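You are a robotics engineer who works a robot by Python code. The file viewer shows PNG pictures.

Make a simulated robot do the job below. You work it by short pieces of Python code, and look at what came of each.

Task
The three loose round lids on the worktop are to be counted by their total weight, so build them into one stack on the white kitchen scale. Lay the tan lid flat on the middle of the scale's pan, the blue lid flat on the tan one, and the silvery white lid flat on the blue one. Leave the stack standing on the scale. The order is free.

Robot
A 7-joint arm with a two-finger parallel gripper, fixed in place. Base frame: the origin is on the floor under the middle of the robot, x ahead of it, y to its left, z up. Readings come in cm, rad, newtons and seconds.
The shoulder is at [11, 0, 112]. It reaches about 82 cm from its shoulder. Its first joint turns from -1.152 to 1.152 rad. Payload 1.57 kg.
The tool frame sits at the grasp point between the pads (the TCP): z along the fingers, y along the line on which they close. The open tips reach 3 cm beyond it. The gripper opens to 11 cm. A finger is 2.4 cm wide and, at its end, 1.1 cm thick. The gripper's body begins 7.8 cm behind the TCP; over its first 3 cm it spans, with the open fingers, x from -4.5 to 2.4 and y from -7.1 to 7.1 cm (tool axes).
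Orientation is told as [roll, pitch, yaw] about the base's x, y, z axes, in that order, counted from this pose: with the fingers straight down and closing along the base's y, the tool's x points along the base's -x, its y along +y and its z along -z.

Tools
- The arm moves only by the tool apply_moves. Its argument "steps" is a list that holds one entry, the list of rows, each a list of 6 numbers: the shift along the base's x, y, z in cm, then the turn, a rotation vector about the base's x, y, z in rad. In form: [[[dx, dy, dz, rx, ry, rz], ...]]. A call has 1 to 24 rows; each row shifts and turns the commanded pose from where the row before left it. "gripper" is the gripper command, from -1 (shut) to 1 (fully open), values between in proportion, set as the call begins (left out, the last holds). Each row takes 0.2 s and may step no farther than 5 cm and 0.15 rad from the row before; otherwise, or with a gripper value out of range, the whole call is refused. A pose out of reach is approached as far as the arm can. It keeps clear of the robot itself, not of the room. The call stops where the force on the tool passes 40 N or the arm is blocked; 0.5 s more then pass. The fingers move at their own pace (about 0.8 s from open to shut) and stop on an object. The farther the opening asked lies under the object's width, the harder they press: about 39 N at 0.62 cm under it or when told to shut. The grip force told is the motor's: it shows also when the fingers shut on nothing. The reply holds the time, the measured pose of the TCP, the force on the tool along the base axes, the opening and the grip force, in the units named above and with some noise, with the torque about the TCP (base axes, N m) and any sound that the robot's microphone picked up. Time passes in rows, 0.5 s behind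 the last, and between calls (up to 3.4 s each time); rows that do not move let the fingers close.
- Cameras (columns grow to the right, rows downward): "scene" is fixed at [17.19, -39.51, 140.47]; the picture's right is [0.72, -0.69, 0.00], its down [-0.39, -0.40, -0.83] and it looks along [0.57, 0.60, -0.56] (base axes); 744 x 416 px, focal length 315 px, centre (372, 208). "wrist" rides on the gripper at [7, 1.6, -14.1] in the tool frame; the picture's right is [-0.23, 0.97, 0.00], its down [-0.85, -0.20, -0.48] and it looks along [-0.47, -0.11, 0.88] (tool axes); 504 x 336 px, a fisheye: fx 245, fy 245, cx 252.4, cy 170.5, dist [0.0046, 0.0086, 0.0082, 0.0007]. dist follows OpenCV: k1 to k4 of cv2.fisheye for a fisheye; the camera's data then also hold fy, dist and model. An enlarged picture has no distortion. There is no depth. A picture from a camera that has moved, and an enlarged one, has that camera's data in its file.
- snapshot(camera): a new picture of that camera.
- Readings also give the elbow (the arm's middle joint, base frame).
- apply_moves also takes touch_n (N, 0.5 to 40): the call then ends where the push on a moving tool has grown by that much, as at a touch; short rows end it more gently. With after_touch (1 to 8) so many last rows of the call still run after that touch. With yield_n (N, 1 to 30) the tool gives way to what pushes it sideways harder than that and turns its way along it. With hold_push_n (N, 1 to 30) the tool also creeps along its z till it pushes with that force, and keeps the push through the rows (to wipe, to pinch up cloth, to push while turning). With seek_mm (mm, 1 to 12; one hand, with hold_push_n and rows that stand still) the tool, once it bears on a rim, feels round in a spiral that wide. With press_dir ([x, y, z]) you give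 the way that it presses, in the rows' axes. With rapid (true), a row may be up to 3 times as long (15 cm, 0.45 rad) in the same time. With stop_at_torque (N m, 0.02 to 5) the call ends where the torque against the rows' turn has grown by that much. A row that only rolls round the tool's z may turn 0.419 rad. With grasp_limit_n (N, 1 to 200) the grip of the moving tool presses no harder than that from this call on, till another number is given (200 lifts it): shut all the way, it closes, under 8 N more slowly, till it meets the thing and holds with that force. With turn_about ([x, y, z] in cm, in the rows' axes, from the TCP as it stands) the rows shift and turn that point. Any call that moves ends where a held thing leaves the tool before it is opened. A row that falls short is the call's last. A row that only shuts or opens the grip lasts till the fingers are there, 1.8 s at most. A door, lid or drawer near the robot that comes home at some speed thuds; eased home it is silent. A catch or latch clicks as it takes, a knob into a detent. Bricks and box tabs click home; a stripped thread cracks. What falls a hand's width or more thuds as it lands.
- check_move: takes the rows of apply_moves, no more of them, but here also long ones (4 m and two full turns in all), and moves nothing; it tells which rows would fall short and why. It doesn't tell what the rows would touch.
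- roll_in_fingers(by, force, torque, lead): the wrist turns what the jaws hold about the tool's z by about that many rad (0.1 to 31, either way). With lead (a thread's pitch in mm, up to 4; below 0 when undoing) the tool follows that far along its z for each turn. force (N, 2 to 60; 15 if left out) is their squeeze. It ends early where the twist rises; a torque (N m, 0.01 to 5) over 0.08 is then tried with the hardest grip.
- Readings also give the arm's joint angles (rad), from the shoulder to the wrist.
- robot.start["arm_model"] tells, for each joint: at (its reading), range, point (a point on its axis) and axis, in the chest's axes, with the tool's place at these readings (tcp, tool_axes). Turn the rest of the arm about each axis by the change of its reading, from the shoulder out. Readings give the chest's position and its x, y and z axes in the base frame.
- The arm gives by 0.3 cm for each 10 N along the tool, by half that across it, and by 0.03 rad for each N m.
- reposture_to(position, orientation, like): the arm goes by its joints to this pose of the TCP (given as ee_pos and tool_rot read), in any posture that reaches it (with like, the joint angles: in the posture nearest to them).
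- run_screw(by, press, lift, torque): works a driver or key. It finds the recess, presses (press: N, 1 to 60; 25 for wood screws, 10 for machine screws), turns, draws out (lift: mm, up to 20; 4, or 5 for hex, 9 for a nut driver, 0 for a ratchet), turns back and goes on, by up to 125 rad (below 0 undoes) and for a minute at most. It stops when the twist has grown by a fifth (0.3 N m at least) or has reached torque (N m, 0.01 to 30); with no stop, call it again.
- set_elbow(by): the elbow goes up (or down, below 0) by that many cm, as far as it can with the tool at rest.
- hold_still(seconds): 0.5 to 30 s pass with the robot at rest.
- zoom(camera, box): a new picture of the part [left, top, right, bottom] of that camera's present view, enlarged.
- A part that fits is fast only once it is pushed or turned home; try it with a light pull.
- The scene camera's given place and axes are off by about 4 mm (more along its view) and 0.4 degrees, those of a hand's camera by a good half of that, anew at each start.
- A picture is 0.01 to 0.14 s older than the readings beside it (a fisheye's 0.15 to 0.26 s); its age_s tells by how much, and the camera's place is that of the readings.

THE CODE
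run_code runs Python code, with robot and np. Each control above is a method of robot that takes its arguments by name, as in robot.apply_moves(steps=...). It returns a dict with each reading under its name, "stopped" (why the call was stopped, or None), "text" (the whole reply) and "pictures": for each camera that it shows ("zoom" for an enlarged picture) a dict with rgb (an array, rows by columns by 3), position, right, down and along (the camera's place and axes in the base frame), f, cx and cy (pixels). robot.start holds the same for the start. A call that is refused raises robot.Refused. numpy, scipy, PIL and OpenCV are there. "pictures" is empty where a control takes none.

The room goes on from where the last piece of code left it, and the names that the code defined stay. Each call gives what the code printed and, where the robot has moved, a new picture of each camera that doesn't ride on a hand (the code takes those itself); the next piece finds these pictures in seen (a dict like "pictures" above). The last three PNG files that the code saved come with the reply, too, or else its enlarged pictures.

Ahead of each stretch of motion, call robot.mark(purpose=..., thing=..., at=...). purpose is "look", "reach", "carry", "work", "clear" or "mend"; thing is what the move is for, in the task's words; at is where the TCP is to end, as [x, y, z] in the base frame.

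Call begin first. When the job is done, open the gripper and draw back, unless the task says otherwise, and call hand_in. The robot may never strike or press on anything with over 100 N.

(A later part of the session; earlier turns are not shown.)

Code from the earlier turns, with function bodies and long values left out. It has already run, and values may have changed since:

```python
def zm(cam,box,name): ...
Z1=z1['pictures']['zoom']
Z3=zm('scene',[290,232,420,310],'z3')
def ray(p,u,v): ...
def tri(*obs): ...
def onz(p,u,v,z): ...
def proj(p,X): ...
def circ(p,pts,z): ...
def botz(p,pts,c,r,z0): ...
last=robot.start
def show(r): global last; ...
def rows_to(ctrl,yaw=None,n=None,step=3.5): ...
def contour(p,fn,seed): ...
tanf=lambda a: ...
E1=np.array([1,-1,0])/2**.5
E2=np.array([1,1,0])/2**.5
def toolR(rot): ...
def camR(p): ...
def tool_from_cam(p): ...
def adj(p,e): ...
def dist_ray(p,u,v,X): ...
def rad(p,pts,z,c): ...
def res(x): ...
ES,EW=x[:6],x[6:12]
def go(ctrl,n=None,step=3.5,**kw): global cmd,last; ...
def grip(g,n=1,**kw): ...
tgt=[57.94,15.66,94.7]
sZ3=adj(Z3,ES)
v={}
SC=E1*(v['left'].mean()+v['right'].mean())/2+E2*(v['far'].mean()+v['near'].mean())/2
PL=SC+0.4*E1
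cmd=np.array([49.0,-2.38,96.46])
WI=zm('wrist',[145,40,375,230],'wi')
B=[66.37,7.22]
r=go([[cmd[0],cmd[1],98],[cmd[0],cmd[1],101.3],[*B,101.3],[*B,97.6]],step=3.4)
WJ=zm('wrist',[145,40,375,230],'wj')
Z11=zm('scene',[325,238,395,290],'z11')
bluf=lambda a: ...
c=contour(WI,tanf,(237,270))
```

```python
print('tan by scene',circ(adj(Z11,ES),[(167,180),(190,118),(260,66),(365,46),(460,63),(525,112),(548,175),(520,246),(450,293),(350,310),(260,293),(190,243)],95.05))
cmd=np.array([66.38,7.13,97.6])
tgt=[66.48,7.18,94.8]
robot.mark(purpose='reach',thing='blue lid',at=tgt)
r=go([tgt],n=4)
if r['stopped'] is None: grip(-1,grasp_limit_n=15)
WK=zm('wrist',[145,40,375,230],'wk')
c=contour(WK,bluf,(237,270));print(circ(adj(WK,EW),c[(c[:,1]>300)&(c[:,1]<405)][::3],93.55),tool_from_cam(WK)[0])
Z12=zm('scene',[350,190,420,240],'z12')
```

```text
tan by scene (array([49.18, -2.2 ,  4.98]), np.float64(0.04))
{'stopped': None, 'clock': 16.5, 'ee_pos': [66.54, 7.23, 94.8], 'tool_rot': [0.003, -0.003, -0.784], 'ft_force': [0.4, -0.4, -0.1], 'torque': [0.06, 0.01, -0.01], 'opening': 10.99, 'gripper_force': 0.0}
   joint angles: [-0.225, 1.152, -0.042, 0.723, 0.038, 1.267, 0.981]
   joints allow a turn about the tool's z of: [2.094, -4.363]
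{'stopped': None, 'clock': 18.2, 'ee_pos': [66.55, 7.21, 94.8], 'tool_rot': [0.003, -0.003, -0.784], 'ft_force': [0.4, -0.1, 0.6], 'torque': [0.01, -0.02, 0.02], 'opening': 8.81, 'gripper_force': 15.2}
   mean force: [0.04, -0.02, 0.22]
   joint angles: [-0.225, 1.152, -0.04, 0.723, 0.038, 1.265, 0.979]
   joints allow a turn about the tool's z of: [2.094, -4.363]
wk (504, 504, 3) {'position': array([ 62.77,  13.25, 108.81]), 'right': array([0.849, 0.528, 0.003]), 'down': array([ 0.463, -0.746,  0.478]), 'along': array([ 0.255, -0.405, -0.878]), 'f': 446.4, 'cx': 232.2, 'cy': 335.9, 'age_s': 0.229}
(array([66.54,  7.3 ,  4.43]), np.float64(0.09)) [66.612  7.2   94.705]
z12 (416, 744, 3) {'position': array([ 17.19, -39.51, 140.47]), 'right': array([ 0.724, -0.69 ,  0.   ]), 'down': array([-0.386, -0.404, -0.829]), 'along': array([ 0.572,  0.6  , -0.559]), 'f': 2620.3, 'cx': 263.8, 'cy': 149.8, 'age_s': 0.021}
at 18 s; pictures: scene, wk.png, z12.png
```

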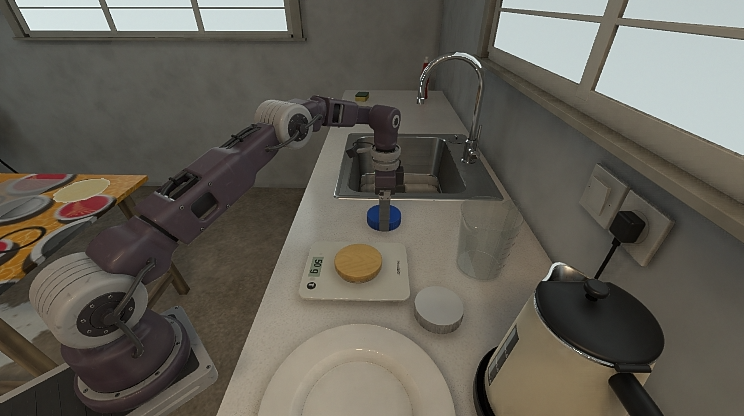

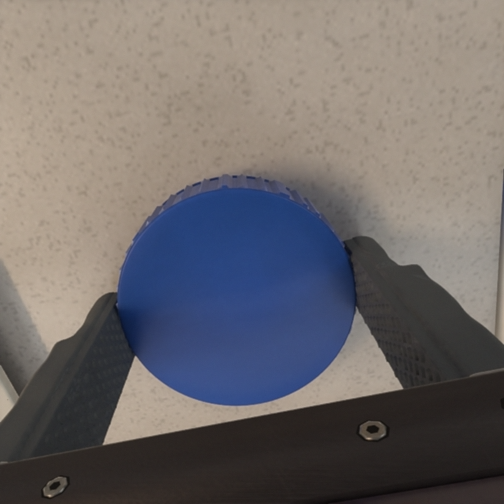

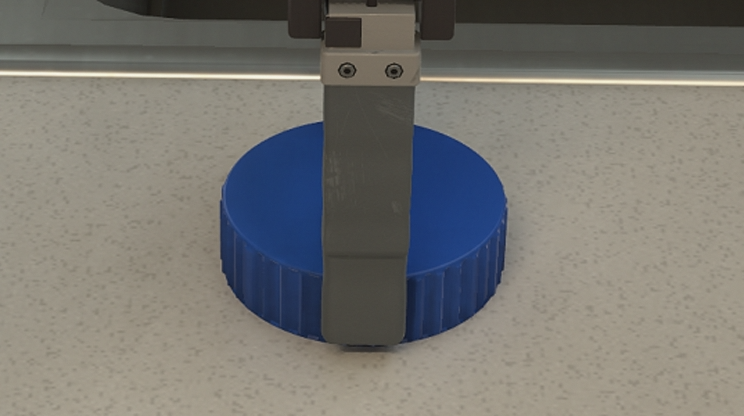

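```python
cmd=np.array([66.54,7.2,94.78])
T=[49.1,-2.43]
robot.mark(purpose='carry',thing='blue lid',at=[*T,98.75])
r=go([[cmd[0],cmd[1],96.5],[cmd[0],cmd[1],102],[*T,102],[*T,99.4]],step=3.2)
WL=zm('wrist',[145,40,375,230],'wl')
Z13=zm('scene',[320,228,395,290],'z13')
print(tool_from_cam(WL)[0])
```

```text
{'stopped': None, 'clock': 21.2, 'ee_pos': [49.13, -2.59, 99.53], 'tool_rot': [0.003, -0.003, -0.784], 'ft_force': [-0.3, -0.3, -0.1], 'torque': [0.02, 0.01, 0.0], 'opening': 8.81, 'gripper_force': 14.3}
   joint angles: [-0.176, 0.555, -0.176, 1.847, 0.136, 0.749, 0.71]
   joints allow a turn about the tool's z of: [3.142, -4.887]
wl (504, 504, 3) {'position': array([ 45.25,   3.46, 113.61]), 'right': array([0.848, 0.531, 0.002]), 'down': array([ 0.465, -0.745,  0.479]), 'along': array([ 0.256, -0.405, -0.878]), 'f': 446.4, 'cx': 232.2, 'cy': 335.9, 'age_s': 0.202}
z13 (416, 744, 3) {'position': array([ 17.18, -39.51, 140.47]), 'right': array([ 0.724, -0.69 ,  0.   ]), 'down': array([-0.386, -0.404, -0.829]), 'along': array([ 0.572,  0.6  , -0.559]), 'f': 2113.1, 'cx': 469.3, 'cy': -134.2, 'age_s': 0.027}
[49.112 -2.593 99.51 ]
at 21 s; pictures: scene, wl.png, z13.png
```

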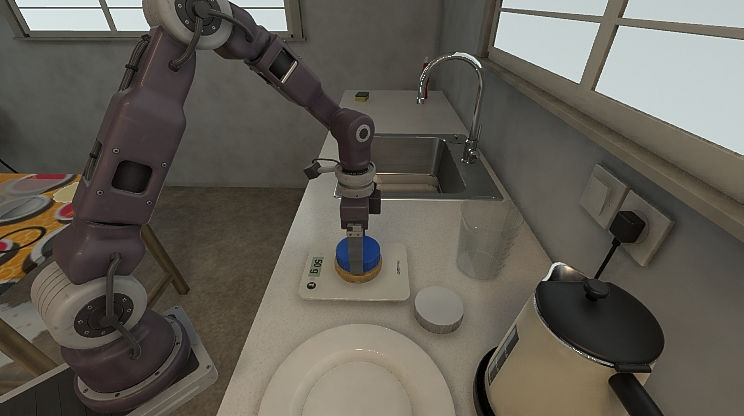

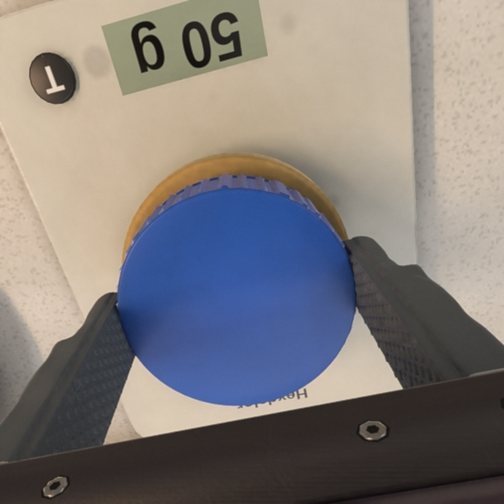

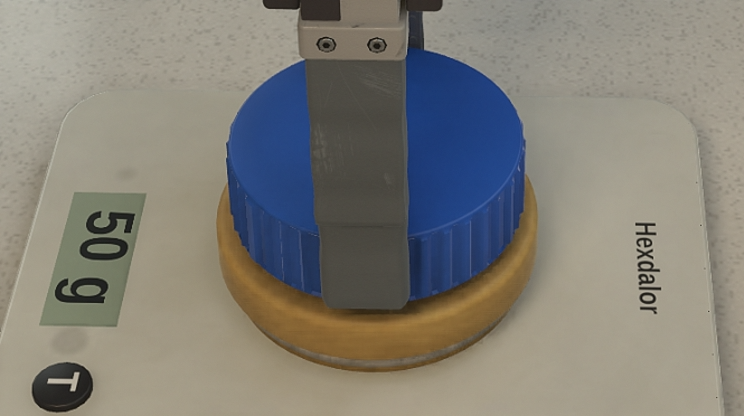

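```python
r=robot.apply_moves(steps=[[[0,0.05,-0.2,0,0,0]]*2+[[0,0,-0.12,0,0,0]]*7],touch_n=2.5);show(r)
WM=zm('wrist',[145,40,375,230],'wm')
Z14=zm('scene',[320,228,395,290],'z14')
print(tool_from_cam(WM)[0])
Z15=zm('scene',[380,180,680,416],'z15')
s=adj(seen['scene'],ES)
print('plate',[onz(s,a,b,93).round(1) for a,b in [(400,334),(425,353),(445,382)]])
print('glass base',circ(adj(Z1,ES),[(535,205),(560,236),(640,225),(600,247)],91.1))
for z in (102,104,106): print('glass top',z,circ(adj(Z1,ES),[(545,70),(600,40),(670,55),(698,95),(640,122),(570,103)],z))
for z in (108,112,116): print('spout',z,onz(s,553,264,z).round(1),'lid',onz(s,598,320,z).round(1))
```

```text
{'stopped': "stopped in row 3: the force on the tool changed by as much as was asked; the commanded pose now lies on the row's line, as far along as the tool got", 'clock': 22.3, 'ee_pos': [49.05, -2.4, 99.13], 'tool_rot': [0.003, -0.003, -0.784], 'ft_force': [-0.1, 0.3, -0.5], 'torque': [0.02, 0.01, 0.0], 'opening': 8.81, 'gripper_force': 14.8}
   joint angles: [-0.18, 0.562, -0.176, 1.85, 0.14, 0.738, 0.712]
   joints allow a turn about the tool's z of: [3.142, -4.887]
   stopped in row 3: the force on the tool changed by as much as was asked; the commanded pose now lies on the row's line, as far along as the tool got
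wm (504, 504, 3) {'position': array([ 45.14,   3.66, 113.28]), 'right': array([0.848, 0.529, 0.002]), 'down': array([ 0.464, -0.745,  0.48 ]), 'along': array([ 0.256, -0.406, -0.877]), 'f': 446.4, 'cx': 232.2, 'cy': 335.9, 'age_s': 0.224}
z14 (416, 744, 3) {'position': array([ 17.18, -39.51, 140.47]), 'right': array([ 0.724, -0.69 ,  0.   ]), 'down': array([-0.386, -0.404, -0.829]), 'along': array([ 0.572,  0.6  , -0.559]), 'f': 2113.1, 'cx': 469.3, 'cy': -134.2, 'age_s': 0.049}
[48.999 -2.41  99.186]
z15 (416, 744, 3) {'position': array([ 17.18, -39.51, 140.47]), 'right': array([ 0.724, -0.69 ,  0.   ]), 'down': array([-0.386, -0.404, -0.829]), 'along': array([ 0.572,  0.6  , -0.559]), 'f': 555.1, 'cx': 93.5, 'cy': 49.4, 'age_s': 0.049}
plate [array([ 43.6, -19.2,  93. ]), array([ 43.9, -24.3,  93. ]), array([ 42.5, -29.2,  93. ])]
glass base (array([ 69.9 , -18.69,   4.62]), np.float64(0.03))
glass top 102 (array([ 75.27, -16.52,   6.53]), np.float64(0.31))
glass top 104 (array([ 72.29, -17.7 ,   6.2 ]), np.float64(0.29))
glass top 106 (array([ 69.3 , -18.88,   5.86]), np.float64(0.27))
spout 108 [ 60.4 -33.2 108. ] lid [ 54.4 -40.8 108. ]
spout 112 [ 55.2 -34.  112. ] lid [ 49.9 -40.7 112. ]
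spout 116 [ 49.9 -34.7 116. ] lid [ 45.4 -40.5 116. ]
at 22 s; pictures: scene, wm.png, z14.png, z15.png
```

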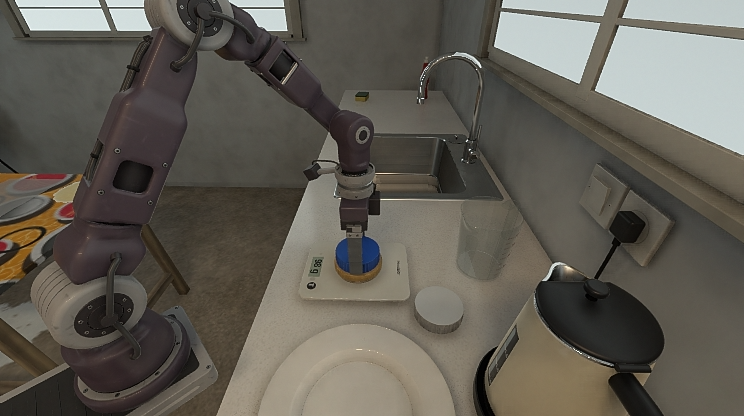

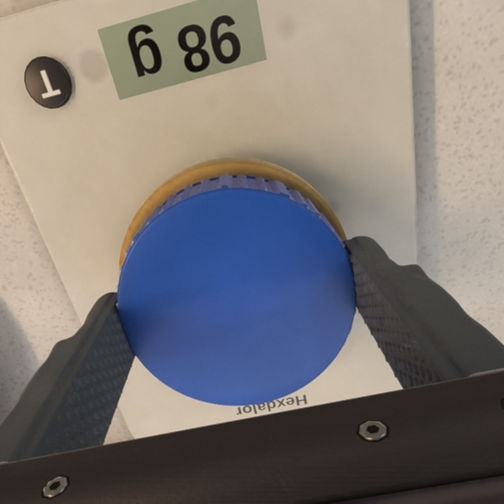

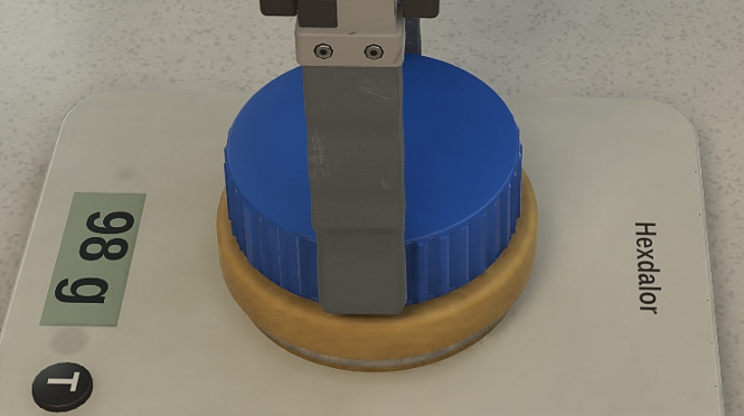

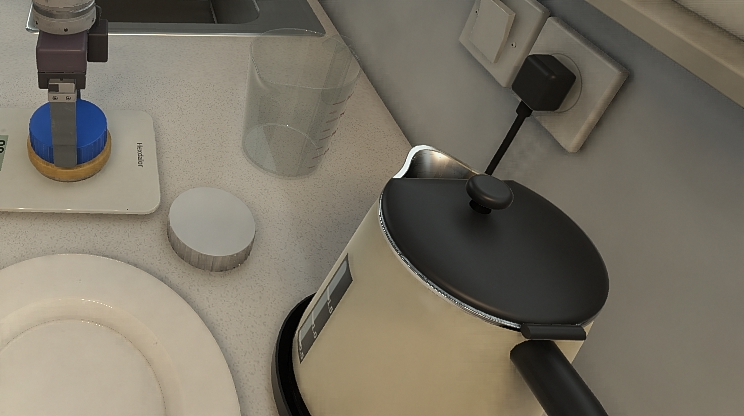

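```python
cmd=np.array([49.05,-2.4,99.13])
robot.mark(purpose='clear',thing='blue lid',at=cmd.tolist())
grip(1)
WN=zm('wrist',[145,40,375,230],'wn')
S=[53.0,-20.35]
robot.mark(purpose='reach',thing='silvery white lid',at=[*S,94.8])
r=go([[cmd[0],cmd[1],101],[cmd[0],cmd[1],103.8],[*S,103.8],[*S,97.8]],step=3.4)
WO=zm('wrist',[145,40,375,230],'wo')
Z16=zm('scene',[320,228,395,290],'z16')
print(tool_from_cam(WO)[0])
```

```text
{'stopped': None, 'clock': 23.1, 'ee_pos': [49.05, -2.4, 99.13], 'tool_rot': [0.003, -0.003, -0.784], 'ft_force': [-0.6, 0.0, -0.4], 'torque': [0.01, -0.05, -0.01], 'opening': 10.99, 'gripper_force': 0.1}
   mean force: [0.05, 0.0, -0.01]
   joint angles: [-0.18, 0.562, -0.176, 1.852, 0.14, 0.738, 0.712]
   joints allow a turn about the tool's z of: [3.142, -4.887]
wn (504, 504, 3) {'position': array([ 45.14,   3.66, 113.28]), 'right': array([0.848, 0.529, 0.002]), 'down': array([ 0.464, -0.745,  0.48 ]), 'along': array([ 0.256, -0.406, -0.877]), 'f': 446.4, 'cx': 232.2, 'cy': 335.9, 'age_s': 0.225}
{'stopped': None, 'clock': 25.8, 'ee_pos': [53.1, -20.32, 97.91], 'tool_rot': [0.003, -0.001, -0.784], 'ft_force': [0.0, 0.5, 0.7], 'torque': [0.01, -0.02, -0.03], 'opening': 10.99, 'gripper_force': 0.0}
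   joint angles: [0.272, 0.789, -0.143, 1.421, 0.127, 0.939, 0.335]
   joints allow a turn about the tool's z of: [3.142, -4.189]
wo (504, 504, 3) {'position': array([ 49.3 , -14.19, 111.96]), 'right': array([0.849, 0.528, 0.002]), 'down': array([ 0.463, -0.747,  0.478]), 'along': array([ 0.254, -0.405, -0.878]), 'f': 446.4, 'cx': 232.2, 'cy': 335.9, 'age_s': 0.21}
z16 (416, 744, 3) {'position': array([ 17.18, -39.51, 140.47]), 'right': array([ 0.724, -0.69 ,  0.   ]), 'down': array([-0.386, -0.404, -0.829]), 'along': array([ 0.572,  0.6  , -0.559]), 'f': 2113.1, 'cx': 469.3, 'cy': -134.2, 'age_s': 0.035}
[ 53.131 -20.242  97.851]
at 26 s; pictures: scene, wn.png, wo.png, z16.png
```

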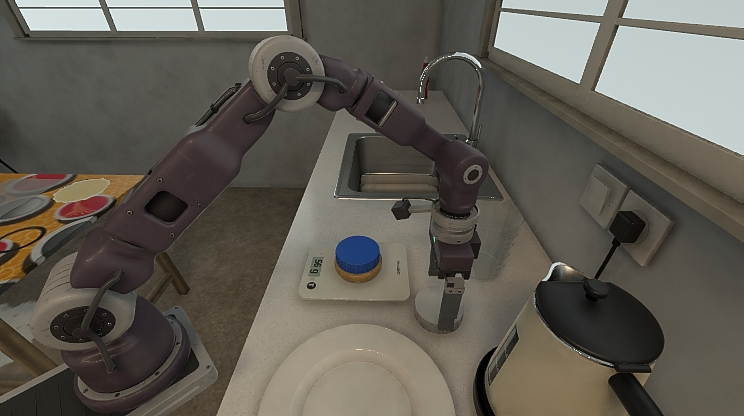

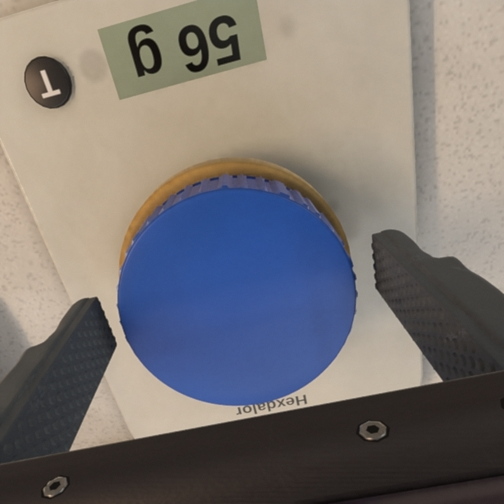

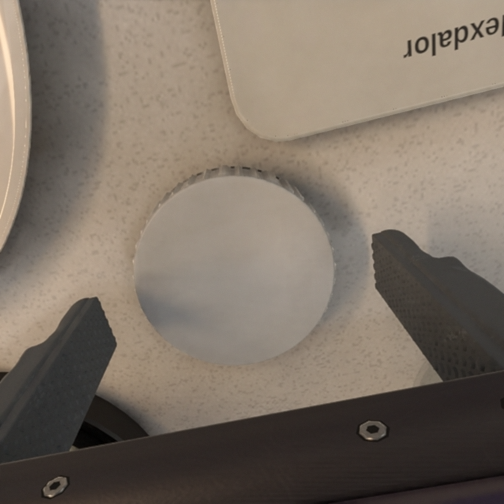

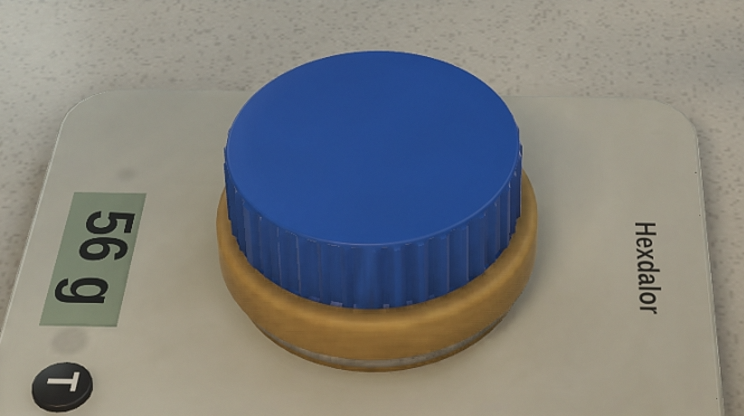

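```python
c,e=circ(adj(WO,EW),[(135,270),(145,230),(180,193),(235,176),(290,191),(322,225),(333,268),(318,317),(285,349),(235,364),(185,352),(148,316)],93.62);print(c,e)
cmd=np.array([53.08,-20.3,97.85])
assert np.linalg.norm(c[:2]-cmd[:2])<0.6
tgt=[c[0],c[1],94.8]
robot.mark(purpose='reach',thing='silvery white lid',at=tgt)
r=go([tgt],n=4)
if r['stopped'] is None: grip(-1,grasp_limit_n=15)
WP=zm('wrist',[145,40,375,230],'wp')
print(tool_from_cam(WP)[0])
Z17=zm('scene',[400,275,480,345],'z17')
```

```text
[ 53.03 -20.22   4.26] 0.06
{'stopped': None, 'clock': 27.0, 'ee_pos': [52.93, -20.24, 94.96], 'tool_rot': [0.003, -0.003, -0.784], 'ft_force': [0.3, 0.5, -0.9], 'torque': [-0.03, 0.03, -0.02], 'opening': 10.99, 'gripper_force': 0.1}
   joint angles: [0.271, 0.836, -0.14, 1.459, 0.14, 0.855, 0.326]
   joints allow a turn about the tool's z of: [3.142, -4.189]
{'stopped': None, 'clock': 29.0, 'ee_pos': [52.91, -20.19, 94.94], 'tool_rot': [0.003, -0.001, -0.784], 'ft_force': [0.6, -0.3, -0.4], 'torque': [0.03, -0.01, 0.01], 'opening': 8.82, 'gripper_force': 14.6}
   mean force: [0.12, -0.04, 0.26]
   joint angles: [0.272, 0.84, -0.14, 1.452, 0.14, 0.859, 0.326]
   joints allow a turn about the tool's z of: [3.142, -4.189]
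wp (504, 504, 3) {'position': array([ 49.13, -14.16, 108.96]), 'right': array([0.849, 0.528, 0.003]), 'down': array([ 0.463, -0.747,  0.478]), 'along': array([ 0.254, -0.405, -0.878]), 'f': 446.4, 'cx': 232.2, 'cy': 335.9, 'age_s': 0.216}
[ 52.971 -20.204  94.852]
z17 (416, 744, 3) {'position': array([ 17.19, -39.51, 140.47]), 'right': array([ 0.724, -0.69 ,  0.   ]), 'down': array([-0.386, -0.404, -0.829]), 'along': array([ 0.572,  0.6  , -0.559]), 'f': 1871.6, 'cx': -32.1, 'cy': -398.2, 'age_s': 0.041}
at 29 s; pictures: scene, wp.png, z17.png
```

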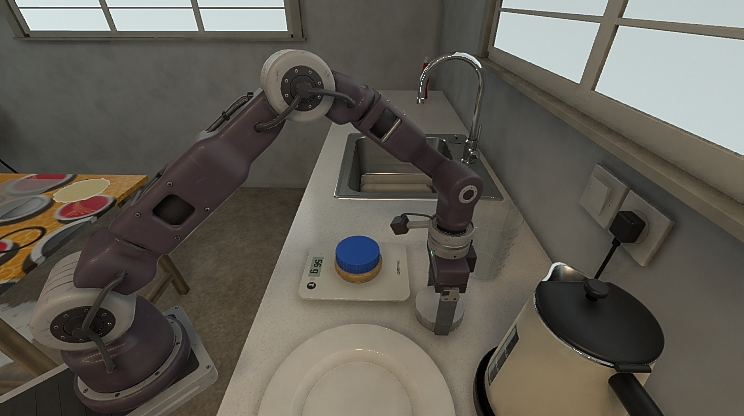

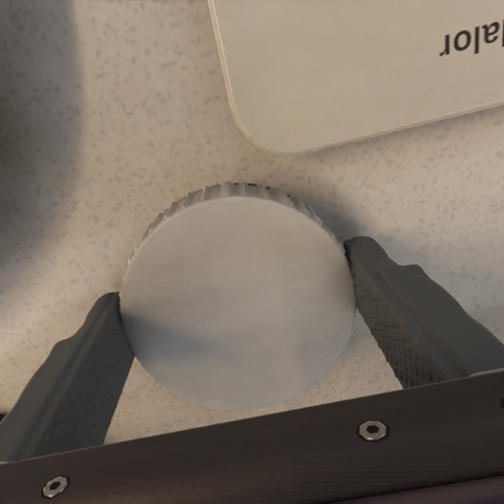

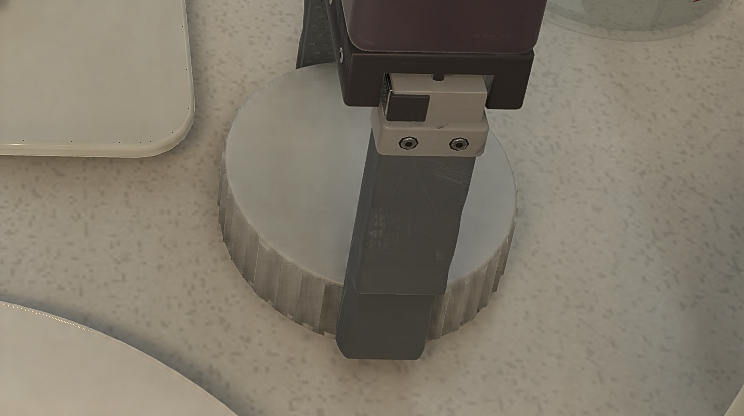

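```python
def inhand(p,pts,dz):
    t=tool_from_cam(p)[0];c,e=circ(adj(p,EW),pts,t[2]-dz);return c[:2]-t[:2],c[2],e
bl=[(118,298),(131,246),(170,206),(235,188),(295,203),(338,241),(355,295),(340,352),(300,390),(240,406),(175,391),(133,350)]
si=[(120,300),(133,252),(172,212),(235,196),(295,210),(338,247),(356,300),(341,356),(300,395),(240,410),(178,395),(135,354)]
ob=inhand(WN,bl,1.3);os_=inhand(WP,si,1.45);print(ob,os_)
T=np.array([49.03,-2.4])+ob[0]-os_[0];print(T)
cmd=np.array([52.96,-20.2,94.88])
robot.mark(purpose='carry',thing='silvery white lid',at=[*T,101.8])
r=go([[cmd[0],cmd[1],97],[cmd[0],cmd[1],105.3],[*T,105.3],[*T,102.5]],step=3.2)
WQ=zm('wrist',[145,40,375,230],'wq')
Z18=zm('scene',[320,218,395,285],'z18')
print(tool_from_cam(WQ)[0])
```

```text
(array([ 0.022, -0.03 ]), np.float64(4.45), np.float64(0.04)) (array([ 0.229, -0.246]), np.float64(4.48), np.float64(0.07))
[48.823 -2.184]
{'stopped': None, 'clock': 32.2, 'ee_pos': [48.63, -2.17, 102.51], 'tool_rot': [0.003, -0.003, -0.784], 'ft_force': [0.2, -0.1, -0.4], 'torque': [0.02, 0.02, 0.02], 'opening': 8.82, 'gripper_force': 14.7}
   joint angles: [-0.192, 0.49, -0.18, 1.82, 0.115, 0.838, 0.738]
   joints allow a turn about the tool's z of: [3.142, -4.887]
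wq (504, 504, 3) {'position': array([ 44.85,   3.98, 116.56]), 'right': array([0.848, 0.53 , 0.002]), 'down': array([ 0.464, -0.745,  0.478]), 'along': array([ 0.255, -0.405, -0.878]), 'f': 446.4, 'cx': 232.2, 'cy': 335.9, 'age_s': 0.222}
z18 (416, 744, 3) {'position': array([ 17.19, -39.51, 140.47]), 'right': array([ 0.724, -0.69 ,  0.   ]), 'down': array([-0.386, -0.404, -0.829]), 'along': array([ 0.572,  0.6  , -0.559]), 'f': 1955.4, 'cx': 462.0, 'cy': -62.1, 'age_s': 0.048}
[ 48.701  -2.064 102.453]
at 32 s; pictures: scene, wq.png, z18.png
```

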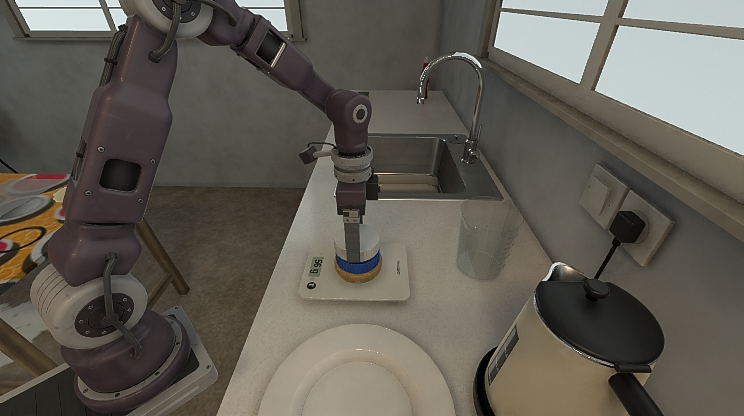

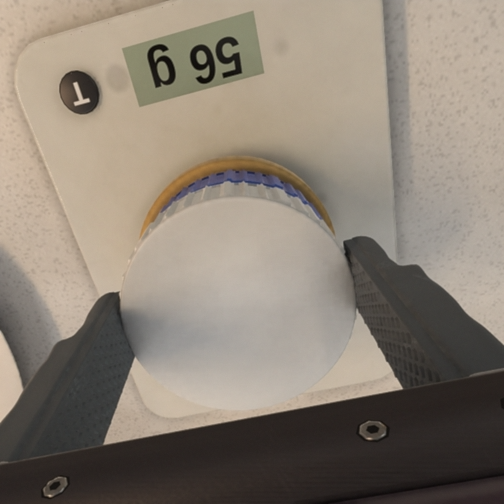

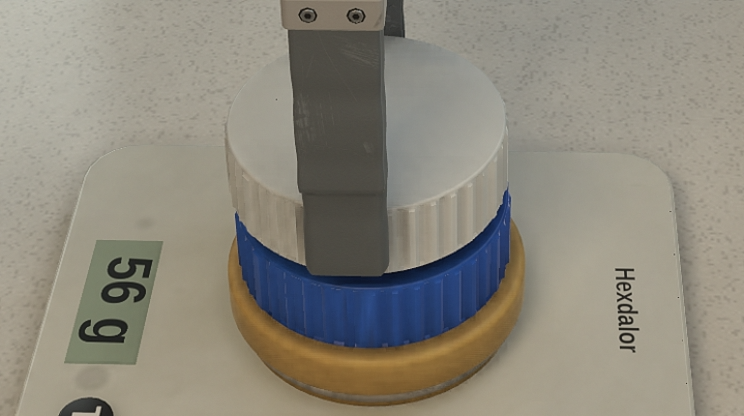

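```python
cb=circ(adj(Z16,ES),[(227,150),(245,104),(300,65),(378,51),(450,64),(500,100),(520,148),(500,198),(440,234),(370,245),(300,232),(246,197)],97.83);print('blue',cb)
for z in (100.8,101.0,101.2):
    cs=circ(adj(Z18,ES),[(227,128),(240,92),(280,56),(410,39),(460,58),(495,90),(506,127),(490,165),(450,194),(400,207),(290,196),(245,168)],z);print('sil',z,cs,((cs[0]-cb[0])@E1).round(2),((cs[0]-cb[0])@E2).round(2))
# hand shift from the display seen in the wrist camera
a=[onz(adj(WN,EW),*uv,92.83)-tool_from_cam(WN)[0] for uv in [(98,29),(120,100),(266,60)]]
b=[onz(adj(WQ,EW),*uv,92.83)-tool_from_cam(WQ)[0] for uv in [(122,47),(139,106),(263,73)]]
print('hand shift since blue placing',np.array(a)-np.array(b),'wanted',ob[0]-os_[0])
```

```text
blue (array([49.11, -2.2 ,  4.43]), np.float64(0.09))
sil 100.8 (array([49.2 , -1.89,  4.44]), np.float64(0.09)) -0.16 0.28
sil 101.0 (array([49.04, -2.08,  4.42]), np.float64(0.09)) -0.13 0.04
sil 101.2 (array([48.88, -2.27,  4.4 ]), np.float64(0.09)) -0.11 -0.21
hand shift since blue placing [[-0.299  0.184  3.267]
 [-0.268  0.169  3.267]
 [-0.253  0.214  3.267]] wanted [-0.207  0.216]
at 32 s; pictures: none, as the robot has not moved
```

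```python
r=robot.apply_moves(steps=[[[0.04,-0.03,-0.15,0,0,0]]*2+[[0,0,-0.1,0,0,0]]*8],touch_n=2.5);show(r)
WR=zm('wrist',[145,40,375,230],'wr')
Z19=zm('scene',[320,218,395,285],'z19')
print(tool_from_cam(WR)[0])
```

```text
{'stopped': "stopped in row 8: the force on the tool changed by as much as was asked; the commanded pose now lies on the row's line, as far along as the tool got", 'clock': 34.4, 'ee_pos': [48.89, -2.35, 101.82], 'tool_rot': [0.004, -0.001, -0.785], 'ft_force': [-0.9, -1.2, 0.6], 'torque': [0.04, -0.05, 0.01], 'opening': 8.82, 'gripper_force': 14.6}
   joint angles: [-0.185, 0.504, -0.178, 1.826, 0.12, 0.819, 0.731]
   joints allow a turn about the tool's z of: [3.142, -4.887]
   stopped in row 8: the force on the tool changed by as much as was asked; the commanded pose now lies on the row's line, as far along as the tool got
wr (504, 504, 3) {'position': array([ 44.95,   3.78, 115.92]), 'right': array([0.849, 0.529, 0.003]), 'down': array([ 0.463, -0.746,  0.478]), 'along': array([ 0.255, -0.404, -0.878]), 'f': 446.4, 'cx': 232.2, 'cy': 335.9, 'age_s': 0.21}
z19 (416, 744, 3) {'position': array([ 17.19, -39.51, 140.47]), 'right': array([ 0.724, -0.69 ,  0.   ]), 'down': array([-0.386, -0.404, -0.829]), 'along': array([ 0.572,  0.6  , -0.559]), 'f': 1955.4, 'cx': 462.0, 'cy': -62.1, 'age_s': 0.035}
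[ 48.8    -2.261 101.811]
at 34 s; pictures: scene, wr.png, z19.png
```

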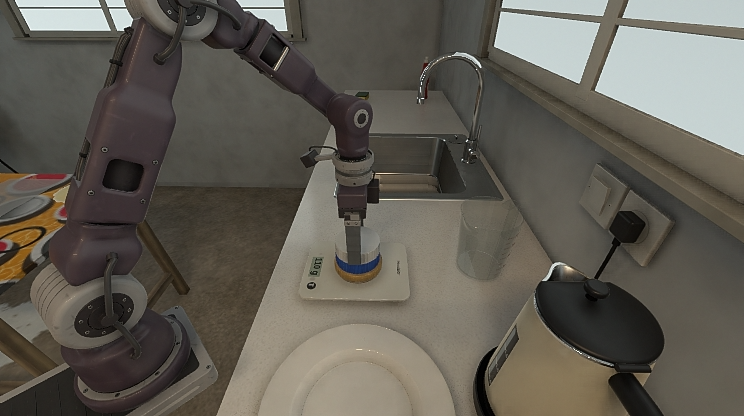

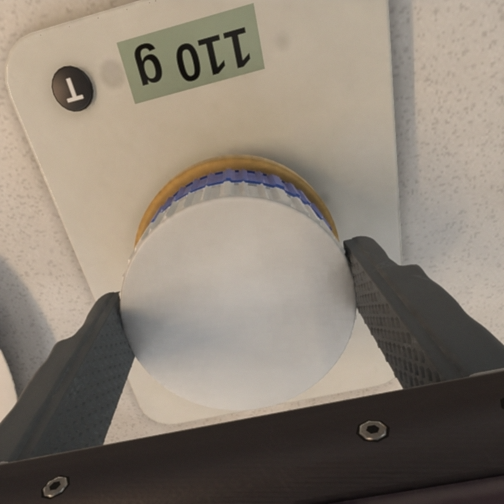

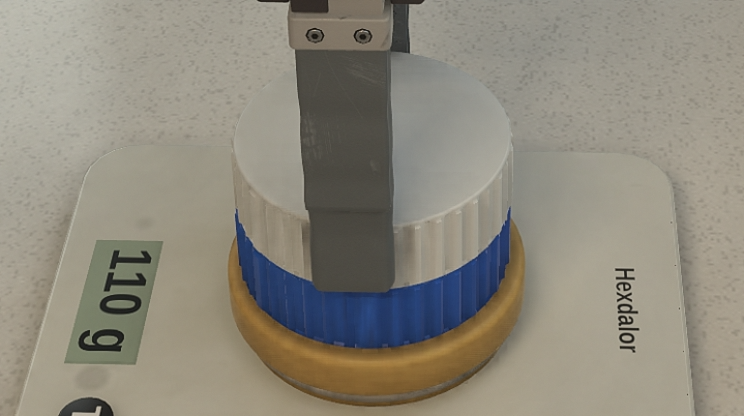

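```python
cmd=np.array([48.85,-2.3,101.82])
robot.mark(purpose='clear',thing='silvery white lid',at=[48.85,-2.3,116])
grip(1)
r=go([[48.85,-2.3,116]])
WS=zm('wrist',[120,10,380,220],'ws')
Z20=zm('scene',[290,215,430,310],'z20')
```

```text
{'stopped': None, 'clock': 35.1, 'ee_pos': [48.89, -2.36, 101.81], 'tool_rot': [0.004, -0.001, -0.785], 'ft_force': [-0.5, 0.3, 0.0], 'torque': [0.01, -0.01, -0.02], 'opening': 10.99, 'gripper_force': 0.0}
   mean force: [-0.28, 0.0, -0.08]
   joint angles: [-0.185, 0.504, -0.178, 1.826, 0.12, 0.819, 0.731]
   joints allow a turn about the tool's z of: [3.142, -4.887]
{'stopped': None, 'clock': 37.0, 'ee_pos': [48.72, -2.35, 115.99], 'tool_rot': [0.004, -0.003, -0.785], 'ft_force': [0.4, 0.3, 0.4], 'torque': [-0.02, 0.0, 0.03], 'opening': 10.99, 'gripper_force': 0.1}
   joint angles: [-0.19, 0.332, -0.182, 1.482, 0.061, 1.33, 0.787]
   joints allow a turn about the tool's z of: [2.967, -4.014]
ws (504, 504, 3) {'position': array([ 44.78,   3.8 , 130.16]), 'right': array([0.848, 0.53 , 0.004]), 'down': array([ 0.464, -0.746,  0.478]), 'along': array([ 0.256, -0.404, -0.878]), 'f': 363.0, 'cx': 257.7, 'cy': 366.9, 'age_s': 0.232}
z20 (416, 744, 3) {'position': array([ 17.19, -39.51, 140.47]), 'right': array([ 0.724, -0.69 ,  0.   ]), 'down': array([-0.386, -0.404, -0.829]), 'along': array([ 0.572,  0.6  , -0.559]), 'f': 1379.1, 'cx': 424.5, 'cy': -30.7, 'age_s': 0.023}
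at 37 s; pictures: scene, ws.png, z20.png
```

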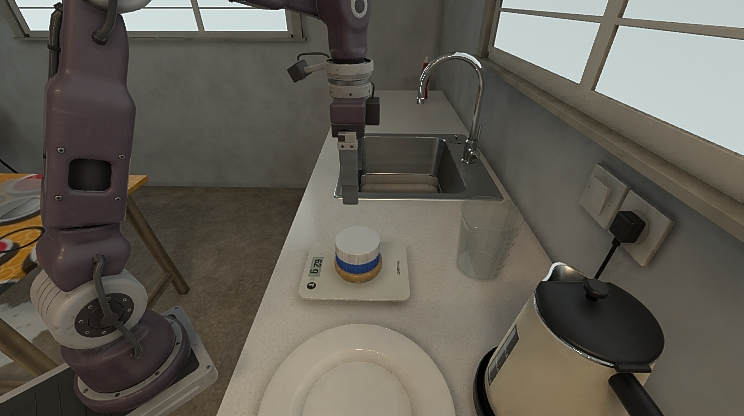

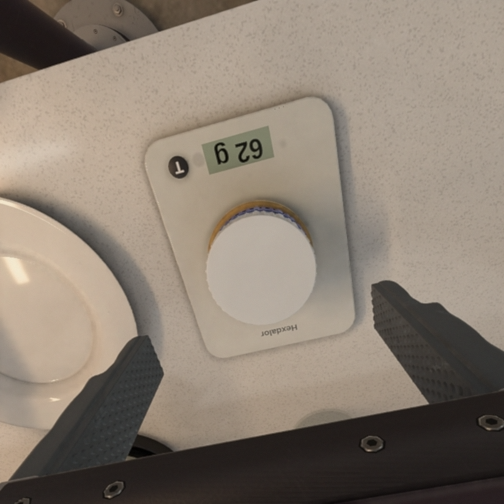

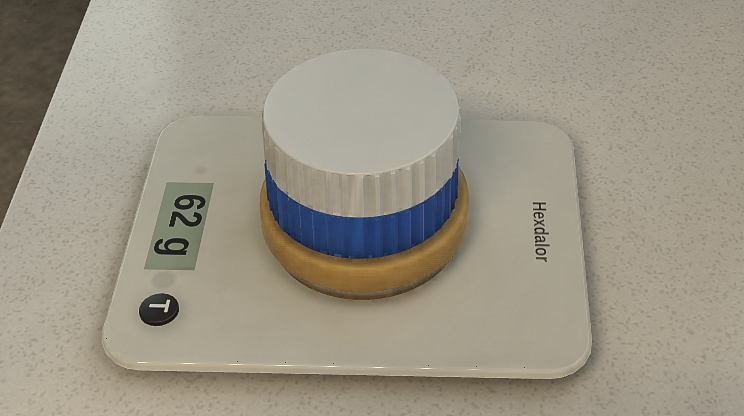

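Request:
hand_in()

```text
Handed in.
```

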